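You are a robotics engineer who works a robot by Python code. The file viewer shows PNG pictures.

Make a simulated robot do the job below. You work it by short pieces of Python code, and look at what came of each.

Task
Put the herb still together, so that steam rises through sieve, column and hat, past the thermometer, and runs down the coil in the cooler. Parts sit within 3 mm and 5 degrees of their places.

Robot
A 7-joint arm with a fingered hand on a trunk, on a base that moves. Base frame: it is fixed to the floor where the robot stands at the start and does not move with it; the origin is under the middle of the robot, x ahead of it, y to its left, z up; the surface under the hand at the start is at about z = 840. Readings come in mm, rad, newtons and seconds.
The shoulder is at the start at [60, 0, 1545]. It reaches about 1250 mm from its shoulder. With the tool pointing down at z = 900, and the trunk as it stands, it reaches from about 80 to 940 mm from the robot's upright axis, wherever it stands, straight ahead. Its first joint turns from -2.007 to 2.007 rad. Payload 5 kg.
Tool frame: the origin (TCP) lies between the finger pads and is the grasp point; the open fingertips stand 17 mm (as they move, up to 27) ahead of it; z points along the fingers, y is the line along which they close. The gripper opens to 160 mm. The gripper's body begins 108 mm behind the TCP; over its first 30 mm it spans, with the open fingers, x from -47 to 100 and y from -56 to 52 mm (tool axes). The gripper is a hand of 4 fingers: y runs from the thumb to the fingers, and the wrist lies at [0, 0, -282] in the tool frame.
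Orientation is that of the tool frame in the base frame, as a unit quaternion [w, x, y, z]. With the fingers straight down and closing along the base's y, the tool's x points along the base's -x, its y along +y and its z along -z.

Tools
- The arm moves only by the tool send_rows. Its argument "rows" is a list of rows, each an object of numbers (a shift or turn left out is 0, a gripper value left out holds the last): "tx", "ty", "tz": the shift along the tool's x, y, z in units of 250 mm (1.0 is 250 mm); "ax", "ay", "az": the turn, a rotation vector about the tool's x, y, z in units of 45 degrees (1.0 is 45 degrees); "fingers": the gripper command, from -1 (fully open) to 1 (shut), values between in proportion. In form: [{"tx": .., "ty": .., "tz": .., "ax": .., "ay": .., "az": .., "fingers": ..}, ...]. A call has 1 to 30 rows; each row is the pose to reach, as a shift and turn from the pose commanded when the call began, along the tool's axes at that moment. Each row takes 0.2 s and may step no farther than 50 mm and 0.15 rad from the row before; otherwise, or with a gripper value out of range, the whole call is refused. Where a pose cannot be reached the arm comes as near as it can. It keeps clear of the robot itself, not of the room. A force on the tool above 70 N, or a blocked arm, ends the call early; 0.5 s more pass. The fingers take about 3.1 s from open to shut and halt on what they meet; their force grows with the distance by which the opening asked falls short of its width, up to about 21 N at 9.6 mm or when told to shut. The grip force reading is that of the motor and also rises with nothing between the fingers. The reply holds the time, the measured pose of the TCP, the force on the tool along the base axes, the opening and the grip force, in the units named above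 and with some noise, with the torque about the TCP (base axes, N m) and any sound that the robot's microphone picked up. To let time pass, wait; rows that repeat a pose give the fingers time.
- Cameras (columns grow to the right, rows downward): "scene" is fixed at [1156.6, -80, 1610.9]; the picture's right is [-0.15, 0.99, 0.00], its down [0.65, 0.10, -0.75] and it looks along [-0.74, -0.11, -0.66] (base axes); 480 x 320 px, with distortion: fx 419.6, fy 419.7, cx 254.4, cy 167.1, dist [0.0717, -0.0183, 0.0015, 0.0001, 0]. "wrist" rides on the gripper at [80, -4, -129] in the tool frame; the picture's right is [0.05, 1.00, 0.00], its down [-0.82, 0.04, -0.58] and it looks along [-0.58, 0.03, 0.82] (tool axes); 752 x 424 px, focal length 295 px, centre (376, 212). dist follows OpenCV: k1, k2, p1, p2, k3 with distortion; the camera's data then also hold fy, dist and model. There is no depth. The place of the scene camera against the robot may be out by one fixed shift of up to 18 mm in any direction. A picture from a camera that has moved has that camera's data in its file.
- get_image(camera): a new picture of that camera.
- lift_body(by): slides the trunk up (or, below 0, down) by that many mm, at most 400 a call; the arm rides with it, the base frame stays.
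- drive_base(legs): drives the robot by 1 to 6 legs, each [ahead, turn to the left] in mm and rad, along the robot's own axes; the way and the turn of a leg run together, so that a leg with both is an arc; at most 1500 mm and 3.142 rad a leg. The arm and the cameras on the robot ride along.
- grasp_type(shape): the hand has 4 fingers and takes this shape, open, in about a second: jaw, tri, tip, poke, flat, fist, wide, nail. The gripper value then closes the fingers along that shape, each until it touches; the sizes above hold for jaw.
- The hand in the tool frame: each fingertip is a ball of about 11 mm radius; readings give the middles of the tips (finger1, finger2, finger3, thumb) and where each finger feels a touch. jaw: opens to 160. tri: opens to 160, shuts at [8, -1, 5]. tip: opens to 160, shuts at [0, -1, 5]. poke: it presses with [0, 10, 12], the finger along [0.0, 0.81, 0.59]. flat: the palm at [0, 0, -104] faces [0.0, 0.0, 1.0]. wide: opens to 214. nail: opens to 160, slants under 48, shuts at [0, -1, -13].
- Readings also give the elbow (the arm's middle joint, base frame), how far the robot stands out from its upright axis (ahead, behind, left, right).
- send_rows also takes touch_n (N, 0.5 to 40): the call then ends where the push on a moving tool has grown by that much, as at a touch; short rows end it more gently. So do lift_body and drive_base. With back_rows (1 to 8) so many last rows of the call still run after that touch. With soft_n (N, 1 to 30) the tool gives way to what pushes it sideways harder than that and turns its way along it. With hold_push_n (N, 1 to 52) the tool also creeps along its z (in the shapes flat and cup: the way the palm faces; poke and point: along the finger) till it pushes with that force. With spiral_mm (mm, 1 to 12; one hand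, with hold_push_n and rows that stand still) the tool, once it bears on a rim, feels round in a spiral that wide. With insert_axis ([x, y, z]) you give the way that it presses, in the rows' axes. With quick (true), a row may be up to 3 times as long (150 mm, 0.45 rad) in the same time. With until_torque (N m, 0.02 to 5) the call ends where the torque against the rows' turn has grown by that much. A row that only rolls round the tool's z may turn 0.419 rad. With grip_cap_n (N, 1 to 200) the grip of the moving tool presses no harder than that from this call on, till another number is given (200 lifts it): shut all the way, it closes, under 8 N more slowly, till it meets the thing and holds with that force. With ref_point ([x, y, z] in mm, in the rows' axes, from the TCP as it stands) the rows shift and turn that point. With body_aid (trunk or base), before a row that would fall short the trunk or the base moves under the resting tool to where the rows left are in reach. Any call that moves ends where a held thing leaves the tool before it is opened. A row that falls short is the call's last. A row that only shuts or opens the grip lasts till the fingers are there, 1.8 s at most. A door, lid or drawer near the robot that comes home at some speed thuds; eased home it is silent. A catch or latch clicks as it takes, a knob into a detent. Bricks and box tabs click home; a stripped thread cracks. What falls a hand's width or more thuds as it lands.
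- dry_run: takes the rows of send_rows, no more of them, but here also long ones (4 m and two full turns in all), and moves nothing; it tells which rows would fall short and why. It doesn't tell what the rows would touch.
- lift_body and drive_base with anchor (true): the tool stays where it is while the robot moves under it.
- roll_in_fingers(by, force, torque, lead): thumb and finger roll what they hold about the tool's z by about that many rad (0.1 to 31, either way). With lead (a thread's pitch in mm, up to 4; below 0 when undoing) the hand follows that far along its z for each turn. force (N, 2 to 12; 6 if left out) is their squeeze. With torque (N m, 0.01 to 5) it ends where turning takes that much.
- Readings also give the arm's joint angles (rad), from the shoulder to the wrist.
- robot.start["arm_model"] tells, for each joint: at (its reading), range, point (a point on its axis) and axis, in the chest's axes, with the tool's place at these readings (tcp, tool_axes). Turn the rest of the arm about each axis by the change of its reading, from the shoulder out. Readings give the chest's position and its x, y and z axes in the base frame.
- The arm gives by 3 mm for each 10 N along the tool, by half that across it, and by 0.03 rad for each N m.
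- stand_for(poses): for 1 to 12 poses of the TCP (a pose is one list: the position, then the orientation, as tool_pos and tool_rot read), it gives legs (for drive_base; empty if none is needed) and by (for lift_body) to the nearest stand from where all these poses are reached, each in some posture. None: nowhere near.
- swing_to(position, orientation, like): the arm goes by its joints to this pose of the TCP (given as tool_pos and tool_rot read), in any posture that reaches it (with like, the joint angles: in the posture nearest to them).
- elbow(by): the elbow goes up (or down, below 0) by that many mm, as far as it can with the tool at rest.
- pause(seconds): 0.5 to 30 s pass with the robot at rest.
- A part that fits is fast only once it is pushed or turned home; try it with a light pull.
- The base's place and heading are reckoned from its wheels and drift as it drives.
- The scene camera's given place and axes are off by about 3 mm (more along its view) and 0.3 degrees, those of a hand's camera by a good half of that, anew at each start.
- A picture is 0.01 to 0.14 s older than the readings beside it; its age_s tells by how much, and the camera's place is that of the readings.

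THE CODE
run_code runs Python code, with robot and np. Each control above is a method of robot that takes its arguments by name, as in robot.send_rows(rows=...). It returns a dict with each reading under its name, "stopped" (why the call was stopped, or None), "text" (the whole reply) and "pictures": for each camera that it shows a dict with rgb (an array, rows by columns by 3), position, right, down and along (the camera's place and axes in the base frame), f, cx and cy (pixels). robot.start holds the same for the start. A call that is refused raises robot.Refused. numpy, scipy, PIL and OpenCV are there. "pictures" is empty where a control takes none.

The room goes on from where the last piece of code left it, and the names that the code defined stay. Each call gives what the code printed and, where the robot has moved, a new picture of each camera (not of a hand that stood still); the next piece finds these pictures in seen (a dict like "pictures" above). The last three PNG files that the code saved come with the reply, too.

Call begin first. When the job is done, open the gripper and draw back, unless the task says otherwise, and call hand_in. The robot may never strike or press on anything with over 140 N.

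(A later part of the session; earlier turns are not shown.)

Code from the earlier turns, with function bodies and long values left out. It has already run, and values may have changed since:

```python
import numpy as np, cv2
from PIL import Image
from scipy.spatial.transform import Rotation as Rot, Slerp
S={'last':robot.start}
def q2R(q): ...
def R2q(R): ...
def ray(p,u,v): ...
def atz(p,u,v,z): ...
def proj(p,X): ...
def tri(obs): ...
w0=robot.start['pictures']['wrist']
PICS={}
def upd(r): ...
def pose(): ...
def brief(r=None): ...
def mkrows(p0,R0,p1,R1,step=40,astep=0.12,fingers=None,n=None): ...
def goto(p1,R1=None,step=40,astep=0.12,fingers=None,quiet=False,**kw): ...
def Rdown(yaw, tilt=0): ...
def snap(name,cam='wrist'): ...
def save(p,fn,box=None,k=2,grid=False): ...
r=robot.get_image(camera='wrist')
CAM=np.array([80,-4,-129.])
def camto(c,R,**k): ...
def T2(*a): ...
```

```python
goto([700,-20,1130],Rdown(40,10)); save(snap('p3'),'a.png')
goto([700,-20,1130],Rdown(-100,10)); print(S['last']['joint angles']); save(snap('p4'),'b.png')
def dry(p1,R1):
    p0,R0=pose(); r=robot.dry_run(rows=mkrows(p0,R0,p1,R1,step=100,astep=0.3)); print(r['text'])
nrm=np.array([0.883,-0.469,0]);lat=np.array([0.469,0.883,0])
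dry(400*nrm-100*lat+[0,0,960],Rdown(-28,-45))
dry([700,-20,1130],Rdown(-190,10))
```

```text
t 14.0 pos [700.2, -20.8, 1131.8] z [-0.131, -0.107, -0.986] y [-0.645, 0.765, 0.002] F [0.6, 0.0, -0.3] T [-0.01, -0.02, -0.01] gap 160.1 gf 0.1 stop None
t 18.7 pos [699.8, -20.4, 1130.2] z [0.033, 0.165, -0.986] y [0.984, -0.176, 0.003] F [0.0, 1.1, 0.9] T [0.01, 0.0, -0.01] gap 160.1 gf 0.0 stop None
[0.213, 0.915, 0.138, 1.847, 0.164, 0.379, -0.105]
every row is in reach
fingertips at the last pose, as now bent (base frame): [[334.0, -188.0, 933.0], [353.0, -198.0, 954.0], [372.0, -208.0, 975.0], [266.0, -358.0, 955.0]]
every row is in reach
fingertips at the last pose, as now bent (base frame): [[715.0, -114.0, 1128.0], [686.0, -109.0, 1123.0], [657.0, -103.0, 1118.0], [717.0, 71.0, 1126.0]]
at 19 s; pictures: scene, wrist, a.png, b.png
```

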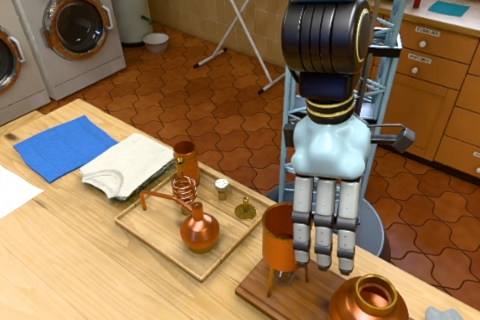

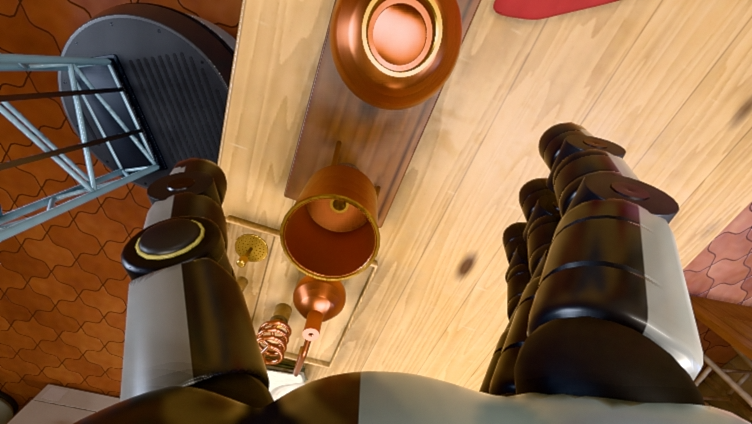

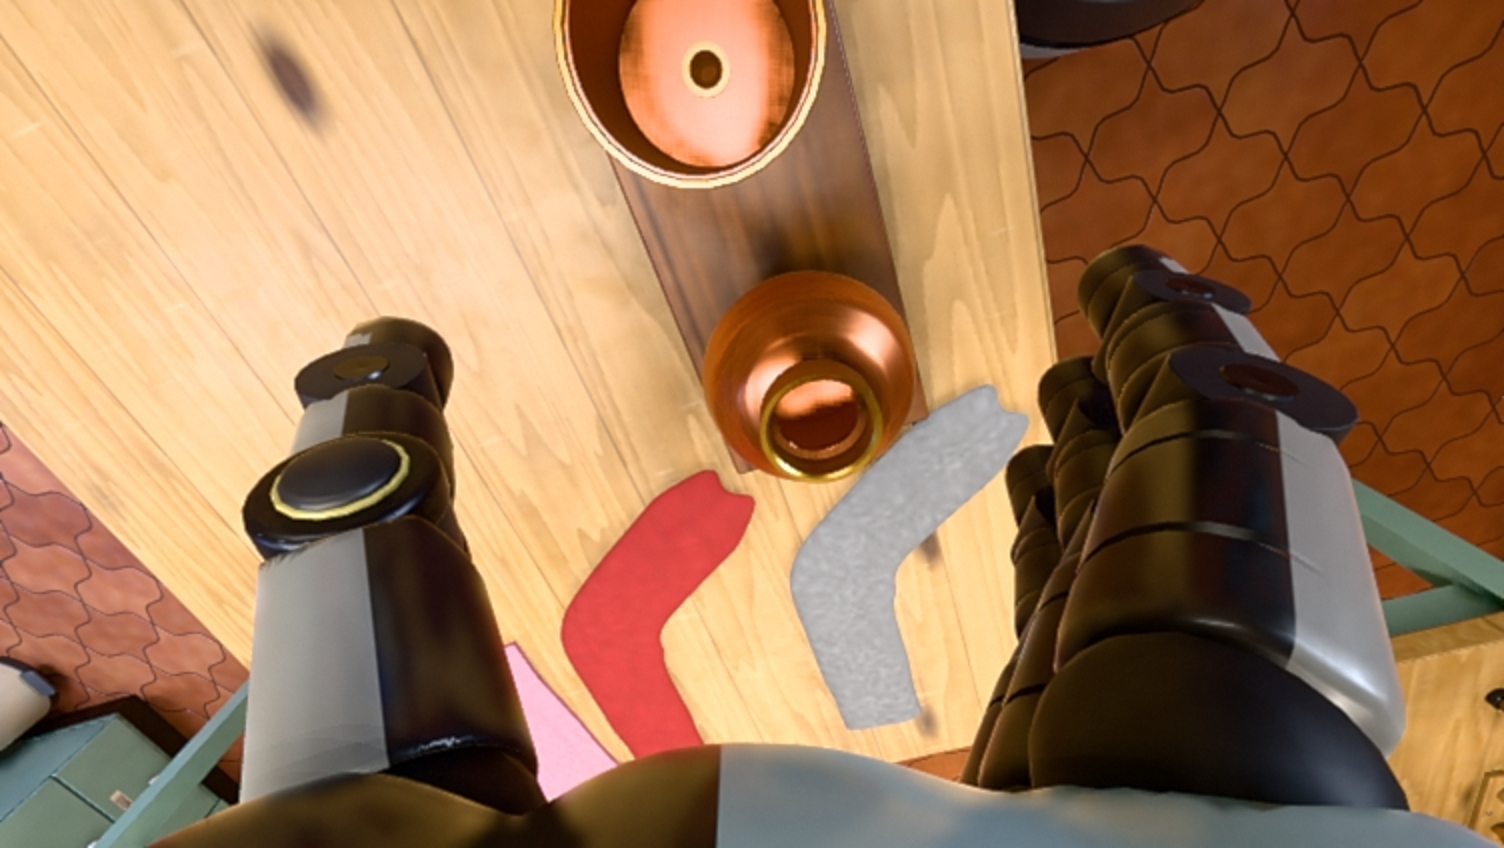

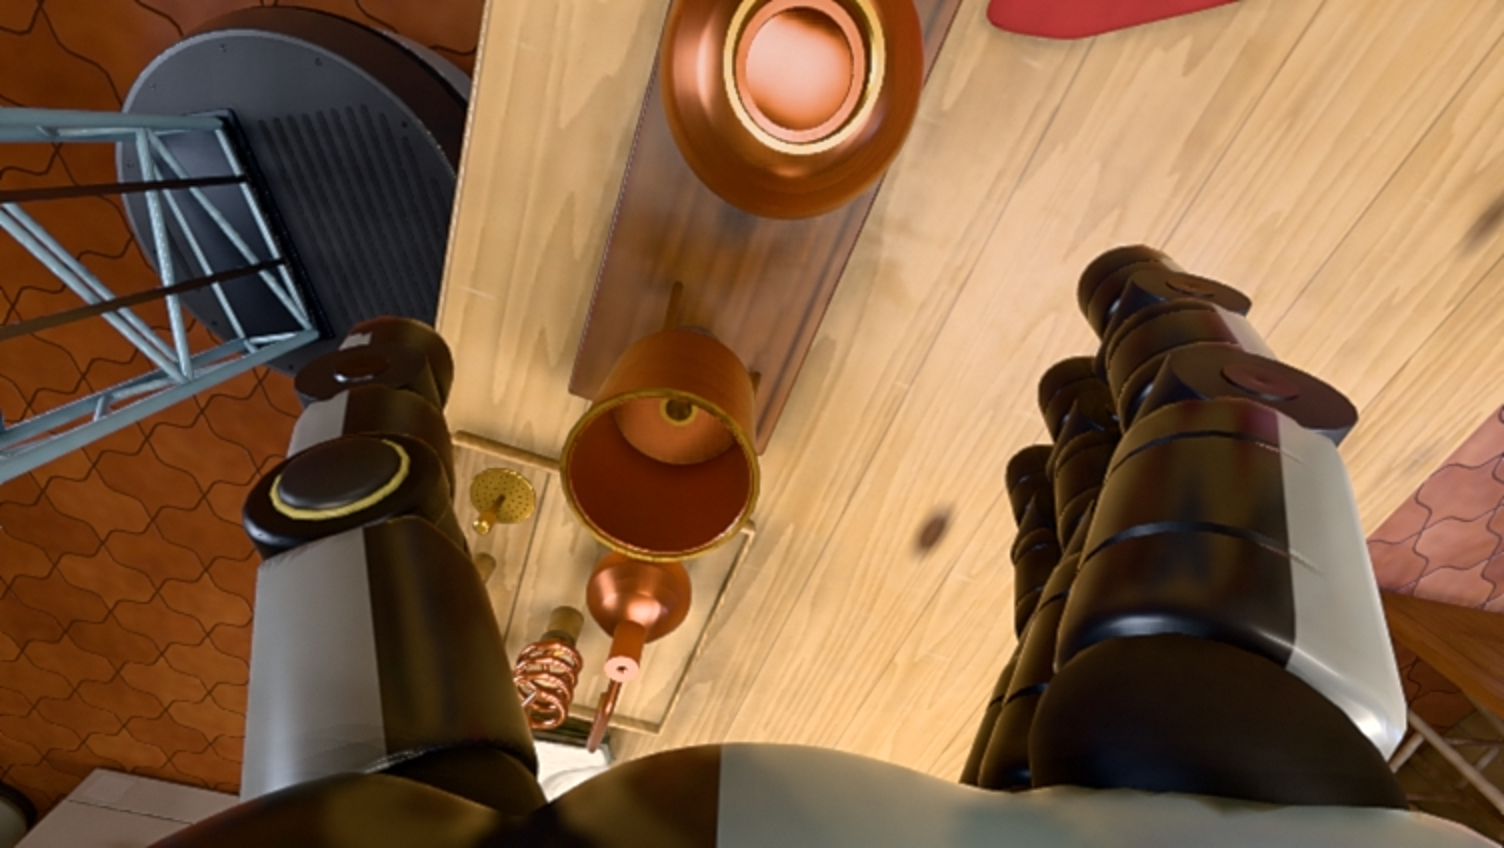

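```python
goto([690,-20,1130],Rdown(-200,5)); print(S['last']['joint angles']); save(snap('p5'),'a.png')
goto([530,-290,1130],Rdown(-200,5)); 
goto([530,-290,1090],Rdown(-200,5));save(snap('t5'),'b.png')
goto([480,-290,1090],Rdown(-110,5));save(snap('t6'),'c.png')
```

```text
t 22.2 pos [691.3, -19.7, 1130.4] z [0.085, -0.023, -0.996] y [-0.344, -0.939, -0.008] F [-0.4, 0.4, -0.4] T [0.05, 0.0, 0.0] gap 160.1 gf 0.1 stop None
[-0.271, 0.922, -0.365, 1.923, 0.836, 0.353, 1.187]
t 24.2 pos [529.3, -290.8, 1130.4] z [0.082, -0.029, -0.996] y [-0.341, -0.94, -0.001] F [0.6, 0.7, -0.1] T [-0.01, 0.01, 0.0] gap 160.1 gf 0.0 stop None
t 25.0 pos [529.2, -292.0, 1090.6] z [0.078, -0.03, -0.997] y [-0.339, -0.941, 0.002] F [0.0, 0.3, 0.2] T [-0.03, -0.01, -0.02] gap 160.1 gf 0.0 stop None
t 28.2 pos [480.5, -289.0, 1088.5] z [0.028, 0.078, -0.997] y [0.94, -0.342, -0.0] F [0.4, 0.1, -0.1] T [-0.01, 0.02, 0.0] gap 160.1 gf 0.0 stop None
at 28 s; pictures: scene, wrist, a.png, b.png, c.png
```

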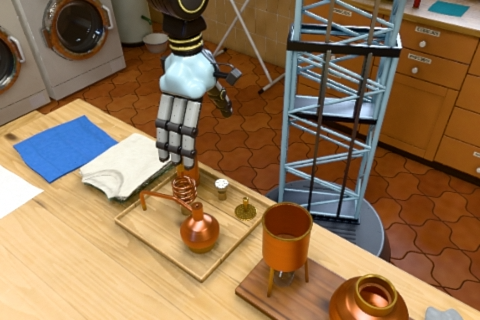

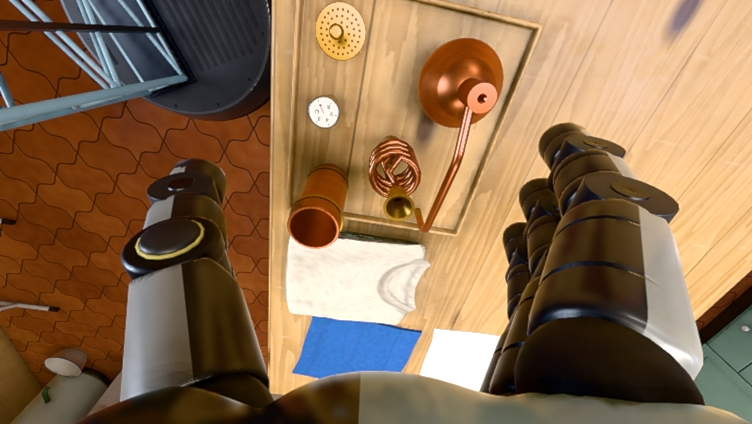

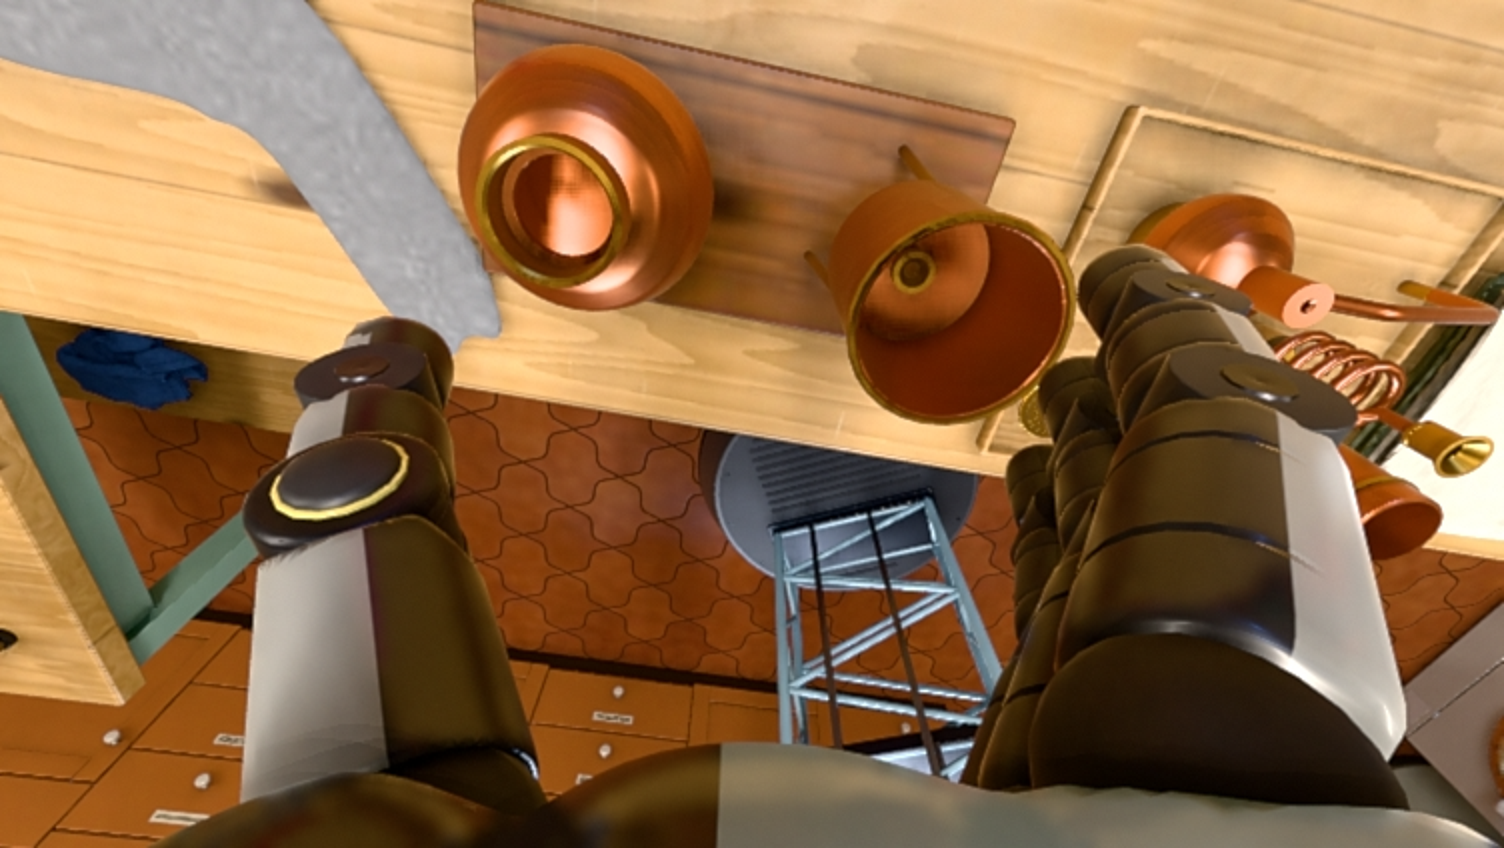

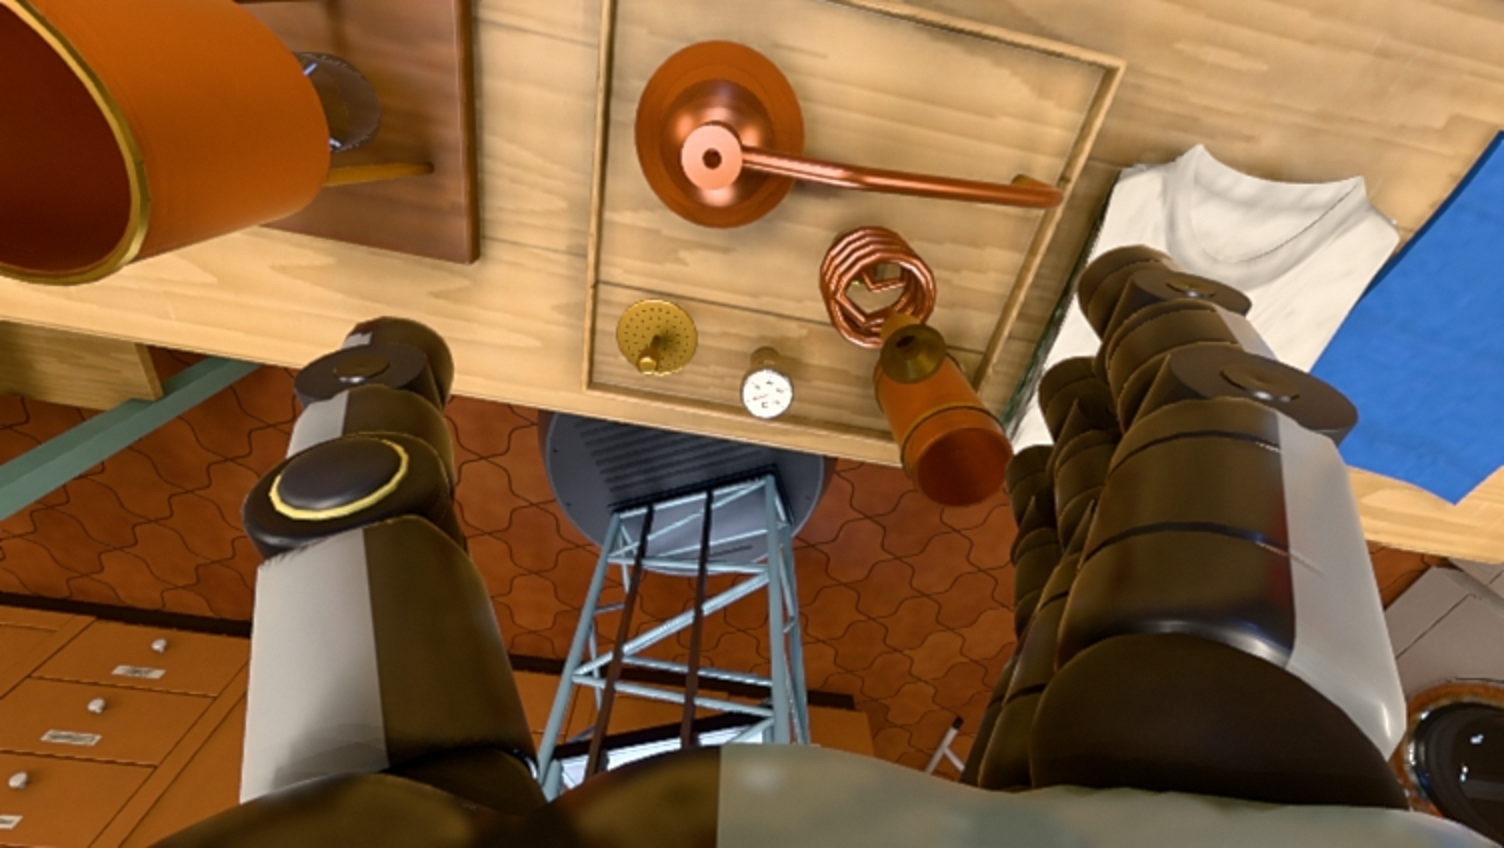

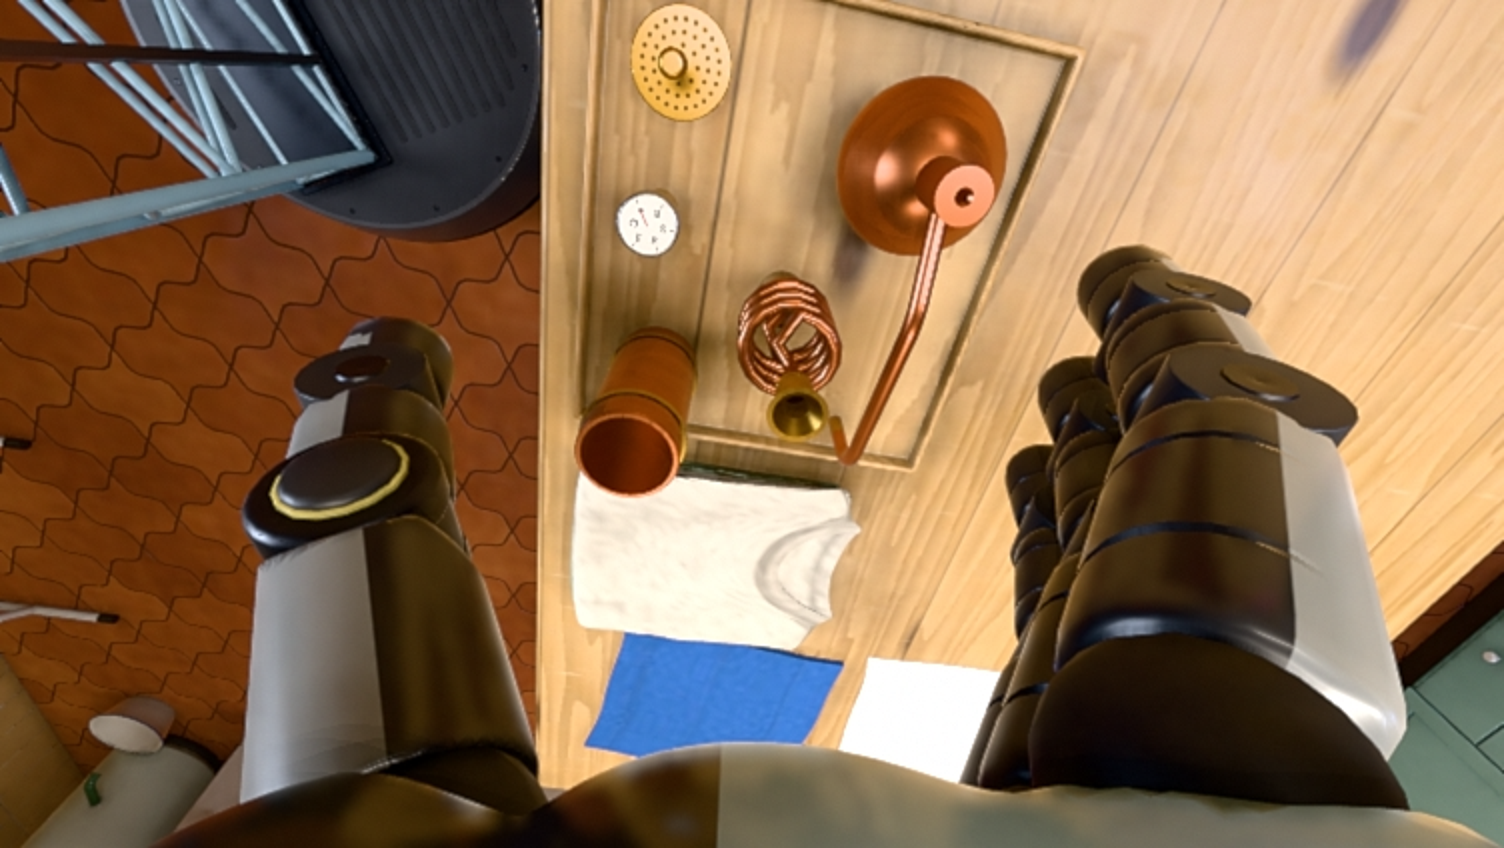

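```python
goto([400,-250,1100],Rdown(-28,0))
goto(400*nrm-90*lat+[0,0,1080],Rdown(-28,-45))
r=goto(400*nrm-90*lat+[0,0,950],Rdown(-28,-45),touch_n=8); print(r['elbow'],r['joint angles'])
save(snap('s1'),'a.png')
r=goto(420*nrm+10*lat+[0,0,940],Rdown(-28,-45),touch_n=8); print(r['elbow'],r['joint angles'])
save(snap('s2'),'b.png')
```

```text
t 31.1 pos [400.3, -247.6, 1100.8] z [0.004, 0.001, -1.0] y [0.468, 0.884, 0.003] F [-1.0, -0.4, -0.5] T [0.05, -0.03, -0.02] gap 160.1 gf 0.0 stop None
t 32.3 pos [363.5, -258.2, 1092.1] z [0.296, -0.158, -0.942] y [0.472, 0.881, 0.001] F [0.5, 0.1, 1.0] T [0.01, 0.01, 0.0] gap 160.1 gf 0.1 stop None
t 38.9 pos [308.3, -266.7, 949.1] z [0.627, -0.329, -0.706] y [0.463, 0.886, -0.001] F [0.1, -1.7, -0.1] T [0.03, 0.03, -0.02] gap 160.1 gf 0.0 stop None
[367.5, -389.1, 1483.2] [0.885, 1.634, -0.136, 2.353, -0.374, -1.62, -1.777]
t 43.4 pos [377.7, -186.8, 939.3] z [0.622, -0.337, -0.707] y [0.474, 0.881, -0.003] F [0.3, 0.6, -0.9] T [0.02, -0.02, -0.01] gap 160.1 gf 0.1 stop None
[409.8, -346.9, 1462.6] [0.785, 1.674, 0.087, 2.344, -0.148, -1.63, -1.859]
at 43 s; pictures: scene, wrist, a.png, b.png
```

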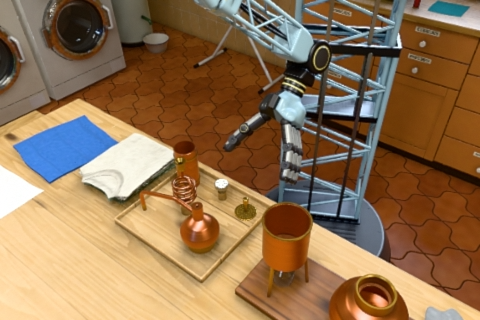

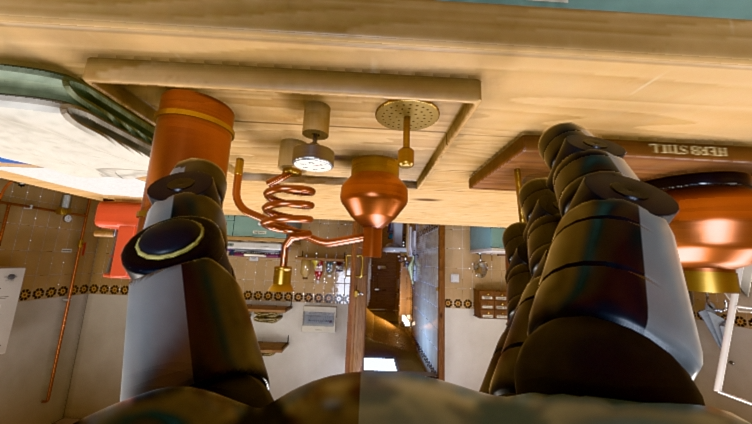

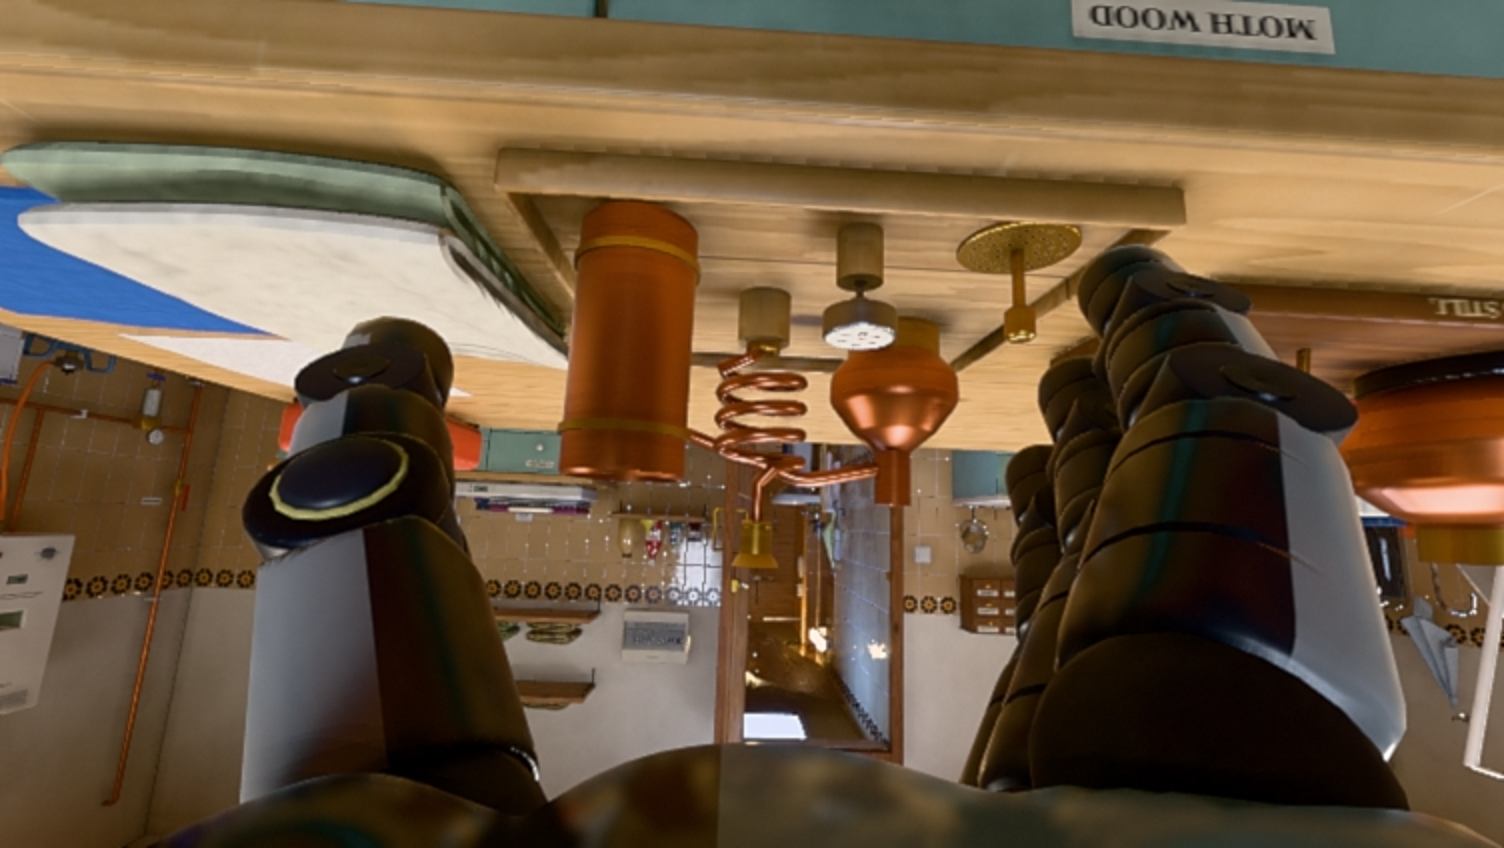

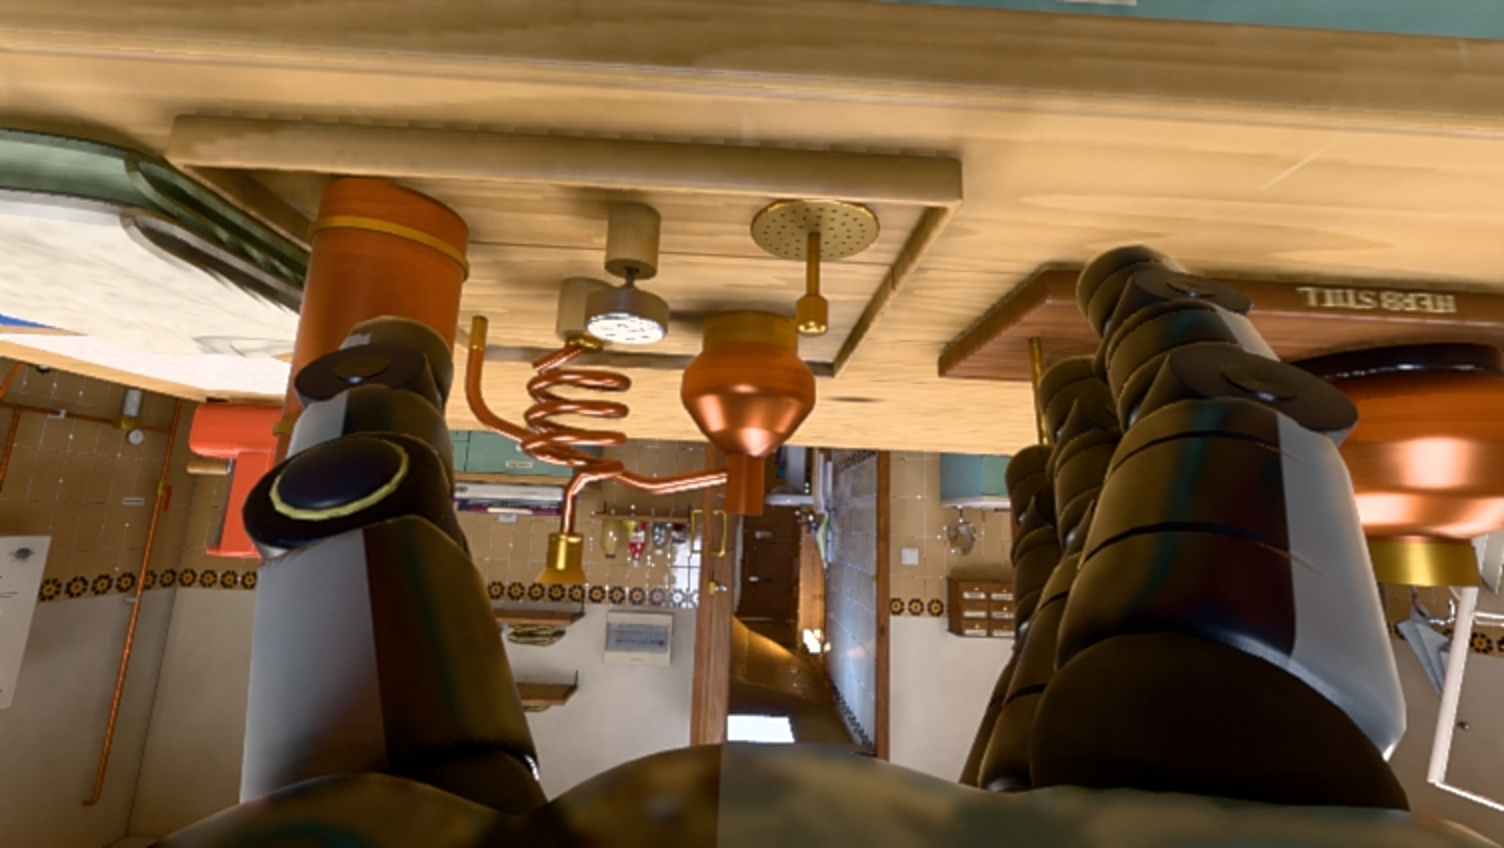

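```python
def saveR(p,fn,box,k):
    x0,y0,x1,y1=box
    im=p['rgb'][y0:y1,x0:x1][::-1,::-1]
    Image.fromarray(np.ascontiguousarray(im)).resize((int((x1-x0)*k),int((y1-y0)*k)),Image.BICUBIC).save(fn)
save(PICS['s1'],'a.png',(260,80,560,300),5,True)
save(PICS['s2'],'b.png',(200,80,460,310),5,True)
```

```text
at 43 s; pictures: a.png, b.png
```

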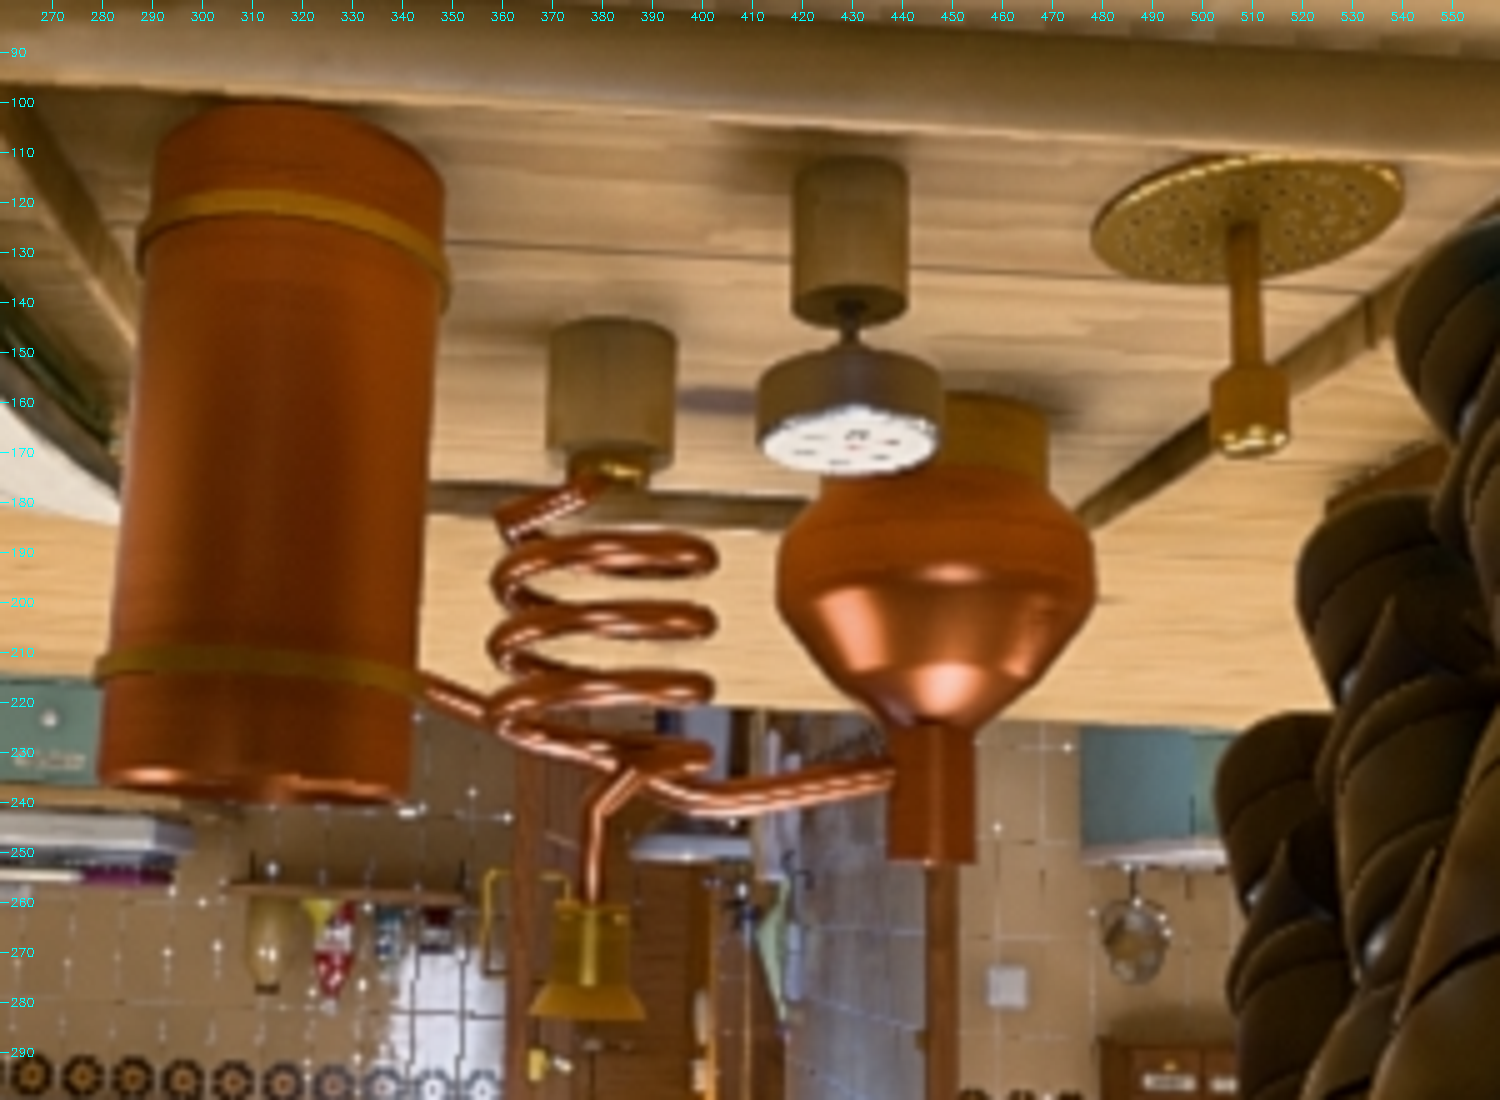

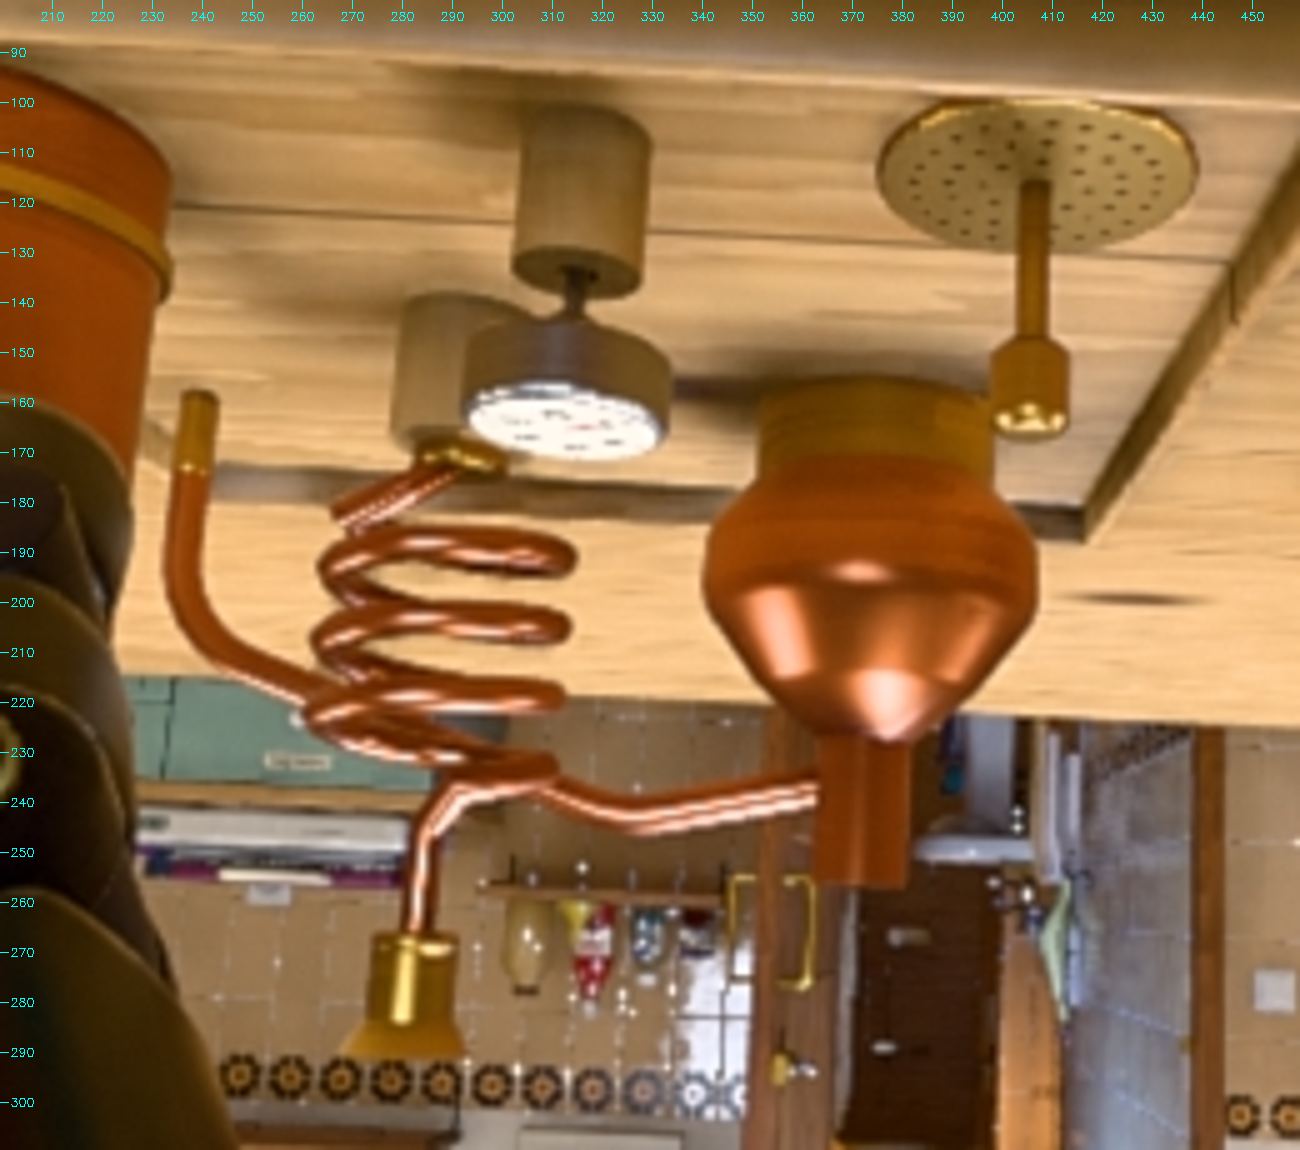

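```python
from scipy.optimize import least_squares
from scipy import ndimage
PICS['w0']=w0
hm=np.ones((424,752),np.uint8)
cv2.fillPoly(hm,[np.array([[115,424],[116,240],[143,200],[143,180],[175,152],[232,160],[235,260],[272,385],[350,365],[476,385],[498,230],[515,175],[535,125],[580,115],[630,140],[684,195],[710,370],[710,424]])],0)
def rectify(p,z=838,res=1.0,x0=300,y0=-750,W=750,H=1100):
    X,Y=np.meshgrid(x0+np.arange(W)*res,y0+np.arange(H)*res)
    P=np.stack([X.ravel(),Y.ravel(),np.full(X.size,z)],1)
    uv=proj(p,P).astype(np.float32).reshape(H,W,2)
    dep=((P-p['position'])@p['along']).reshape(H,W)
    im=cv2.remap(p['rgb'],uv[...,0],uv[...,1],cv2.INTER_CUBIC)
    m=cv2.remap(hm,uv[...,0],uv[...,1],cv2.INTER_NEAREST)*(dep>50)*(dep<560)
    return im,m.astype(np.uint8),uv
names=['w0','t1','t2','t3','t4','t5','t6','c1','p1','p2','p3','p4','p5']
RC={n:rectify(PICS[n]) for n in names}
def hp(im):
    g=cv2.cvtColor(im,cv2.COLOR_RGB2GRAY).astype(np.float32)
    return cv2.GaussianBlur(g,(0,0),1.0)-cv2.GaussianBlur(g,(0,0),5)
HP={n:hp(RC[n][0]) for n in names}
tracks=[]
h=14;sr=6
for a in names:
    m=cv2.erode(RC[a][1],np.ones((2*h+5,2*h+5),np.uint8))
    pts=cv2.goodFeaturesToTrack(np.clip(HP[a],-12,12),150,0.01,18,mask=m,blockSize=11)
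    for x,y in pts[:,0].astype(int):
        if x<30 or y<30 or x>720 or y>1070: continue
        if (300+x)*0.883-(-750+y)*0.469<440: continue
        t=HP[a][y-h:y+h+1,x-h:x+h+1]; tr={a:(x,y)}
        for b in names:
            if b==a or RC[b][1][y-h-sr:y+h+sr+1,x-h-sr:x+h+sr+1].min()==0: continue
            c=cv2.matchTemplate(HP[b][y-h-sr:y+h+sr+1,x-h-sr:x+h+sr+1],t,cv2.TM_CCOEFF_NORMED)
            j,i=np.unravel_index(c.argmax(),c.shape)
            if c.max()>0.8 and 0<i<2*sr and 0<j<2*sr:
                Hh=np.array([[c[j,i+1]-2*c[j,i]+c[j,i-1],(c[j+1,i+1]+c[j-1,i-1]-c[j+1,i-1]-c[j-1,i+1])/4],[0,c[j+1,i]-2*c[j,i]+c[j-1,i]]]);Hh[1,0]=Hh[0,1]
                if np.linalg.eigvalsh(Hh).max()>-0.015: continue
                d=-np.linalg.solve(Hh,[(c[j,i+1]-c[j,i-1])/2,(c[j+1,i]-c[j-1,i])/2])
                if abs(d).max()<1: tr[b]=(x+i-sr+d[0],y+j-sr+d[1])
        if len(tr)>=3: tracks.append({n:proj(PICS[n],[300+v[0],-750+v[1],838])[0] for n,v in tr.items()})
print(len(tracks),{n:sum(n in t for t in tracks) for n in names})
Image.fromarray(np.hstack([RC[n][0]*RC[n][1][...,None] for n in ['t1','p3']])).save('a.png')
```

```text
322 {'w0': 49, 't1': 118, 't2': 90, 't3': 123, 't4': 142, 't5': 103, 't6': 64, 'c1': 158, 'p1': 154, 'p2': 119, 'p3': 141, 'p4': 104, 'p5': 93}
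at 43 s; pictures: a.png
```

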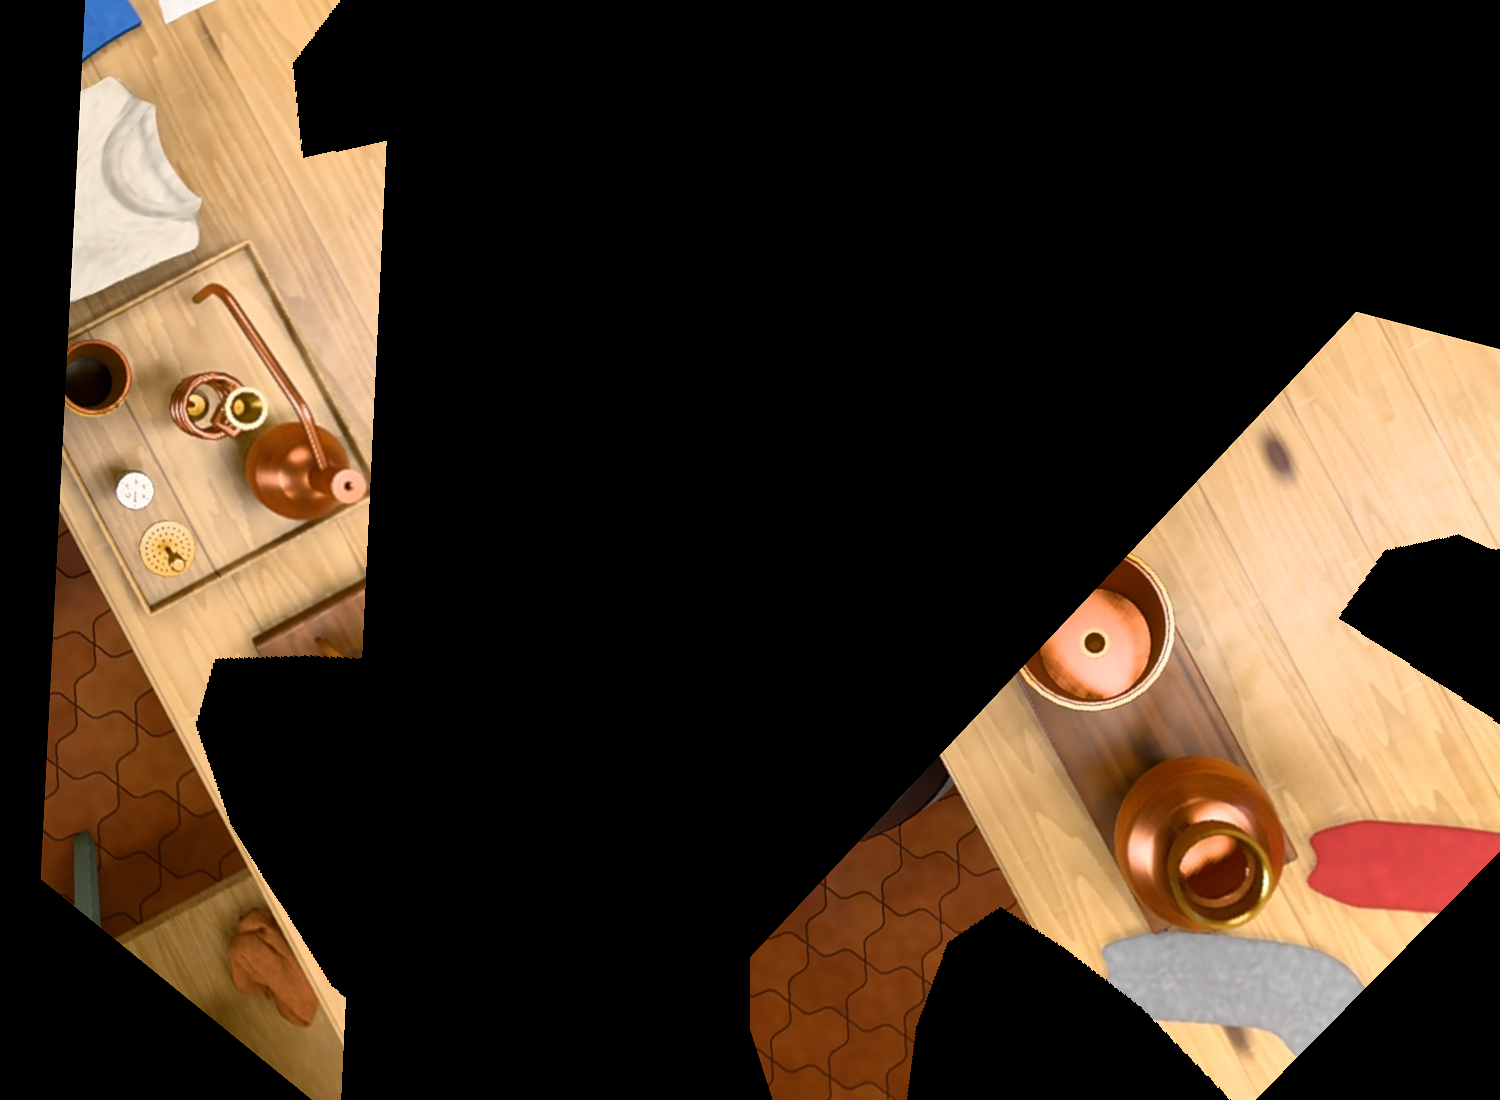

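```python
from scipy.sparse import lil_matrix
def camR(p): return np.stack([p['right'],p['down'],p['along']],1)
def corr(p,m,e=np.zeros(6)):
    R=camR(p); U,_,Vt=np.linalg.svd(R);R=U@Vt
    q=dict(p); q['position']=np.array(p['position'])+R@(m[:3]+e[:3])
    R2=R@Rot.from_rotvec((m[3:6]+e[3:])/1000).as_matrix()
    q['right'],q['down'],q['along']=R2.T; return q
# add hand-picked off-plane points
man=[[('t1',835,381),('t2',754,558),('t3',818,449),('t4',875,371),('t5',711.5,158.5),('t6',965,196.5),('p2',204,290),('p5',1308,305),('p4',622,668)],
[('c1',749,342),('p2',598,260),('p3',705.5,69),('p4',679,409),('p5',913,270.5)],
[('t1',881,126),('t2',798,287),('t3',743,172),('t4',776,69),('t5',767,393),('t6',647,224)]]
TR=tracks+[{n:np.array([u/2-.5,v/2-.5]) for n,u,v in t} for t in man]
X0=np.array([tri([(PICS[n],*uv) for n,uv in t.items()])[0] for t in TR])
ob={n:([i for i,t in enumerate(TR) if n in t],np.array([t[n] for t in TR if n in t])) for n in names}
N=len(names)
def res(x):
    m=x[:6];E=x[6:6+6*N].reshape(N,6);X=x[6+6*N:].reshape(-1,3);out=[]
    for k,n in enumerate(names):
        i,uv=ob[n]; out.append(((proj(corr(PICS[n],m,E[k]),X[i])-uv)/0.25).ravel())
    out.append((E/np.array([.4,.4,.4,1.5,1.5,1.5])).ravel());out.append(m/np.array([2,2,2,4,4,4]))
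    return np.concatenate(out)
x0=np.concatenate([np.zeros(6+6*N),X0.ravel()])
sp=lil_matrix((len(res(x0)),len(x0)),dtype=int);r0=0
for k,n in enumerate(names):
    for i in ob[n][0]:
        sp[r0:r0+2,:6]=1;sp[r0:r0+2,6+6*k:12+6*k]=1;sp[r0:r0+2,6+6*N+3*i:9+6*N+3*i]=1;r0+=2
for j in range(6*N): sp[r0+j,6+j]=1
for j in range(6): sp[r0+6*N+j,j]=1
from scipy.optimize._numdiff import approx_derivative,group_columns
import scipy.sparse as sps, scipy.sparse.linalg as spl
grp=group_columns(sp);x=x0.copy()
for it in range(15):
    r=res(x);J=approx_derivative(res,x,sparsity=(sp,grp),abs_step=1e-3,method='2-point')
    w=1/(1+(r/1.5)**2) if it>1 else 1/np.sqrt(1+(r/3)**2);w[r0:]=1
    A=(J.T@sps.diags(w)@J+sps.eye(len(x))*1e-4).tocsc();x-=spl.spsolve(A,J.T@(w*r))
print('mount',x[:6]);print(x[6:6+6*N].reshape(N,6));print(np.median(abs(res(x)[:r0]))*.25, np.median(abs(res(x0)[:r0]))*.25)
print('sd',np.sqrt(np.diag(np.linalg.inv(A.toarray()))[:6]))
X=x[6+6*N:].reshape(-1,3);print(X[-3:]);print(np.histogram(X[:,2],bins=np.arange(830,850,1)))
MOUNT=x[:6].copy();EE={n:x[6+6*k:12+6*k] for k,n in enumerate(names)}
C={n:corr(p,MOUNT,EE.get(n,np.zeros(6))) for n,p in PICS.items()}
```

```text
mount [ 1.33 -0.07 -1.78 -1.43 -2.87 -4.07]
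[[-0.07 -0.04 -0.4  -0.21  1.56  1.18]
 [ 0.63  0.18  1.11  1.24 -2.08 -0.78]
 [ 0.17  0.26  0.4  -0.21 -1.65 -0.51]
 [ 0.3  -0.37  0.26 -0.61 -0.33  2.3 ]
 [-0.91  0.28 -0.51  1.08  1.19  1.09]
 [ 0.34 -0.39 -0.29  0.74 -0.46 -0.32]
 [-0.6   0.34 -0.06 -2.5  -1.5  -1.11]
 [ 0.1  -0.1   0.39  1.65  0.01 -0.41]
 [ 0.2   0.22 -0.64  0.53 -0.11 -1.04]
 [ 0.13 -0.86 -0.13  0.47  1.01 -0.56]
 [-0.23 -0.02 -0.16 -0.72  1.16 -0.61]
 [ 0.08  0.23  0.11 -1.27  0.28 -0.27]
 [-0.09  0.27 -0.17 -0.38  0.53  0.47]]
0.06793171178760815 0.35581140251704824
sd [0.17 0.45 0.83 0.56 0.57 0.78]
[[ 572.73 -288.49  964.32]
 [ 648.08  -95.62  956.38]
 [ 426.06 -271.32  892.51]]
(array([ 0,  0,  0,  0,  1,  1, 13, 57, 83, 35, 13,  5, 20, 41, 14, 12,  5, 15,  0]), array([830, 831, 832, 833, 834, 835, 836, 837, 838, 839, 840, 841, 842, 843, 844, 845, 846, 847, 848, 849]))
at 43 s; pictures: none, as the robot has not moved
```

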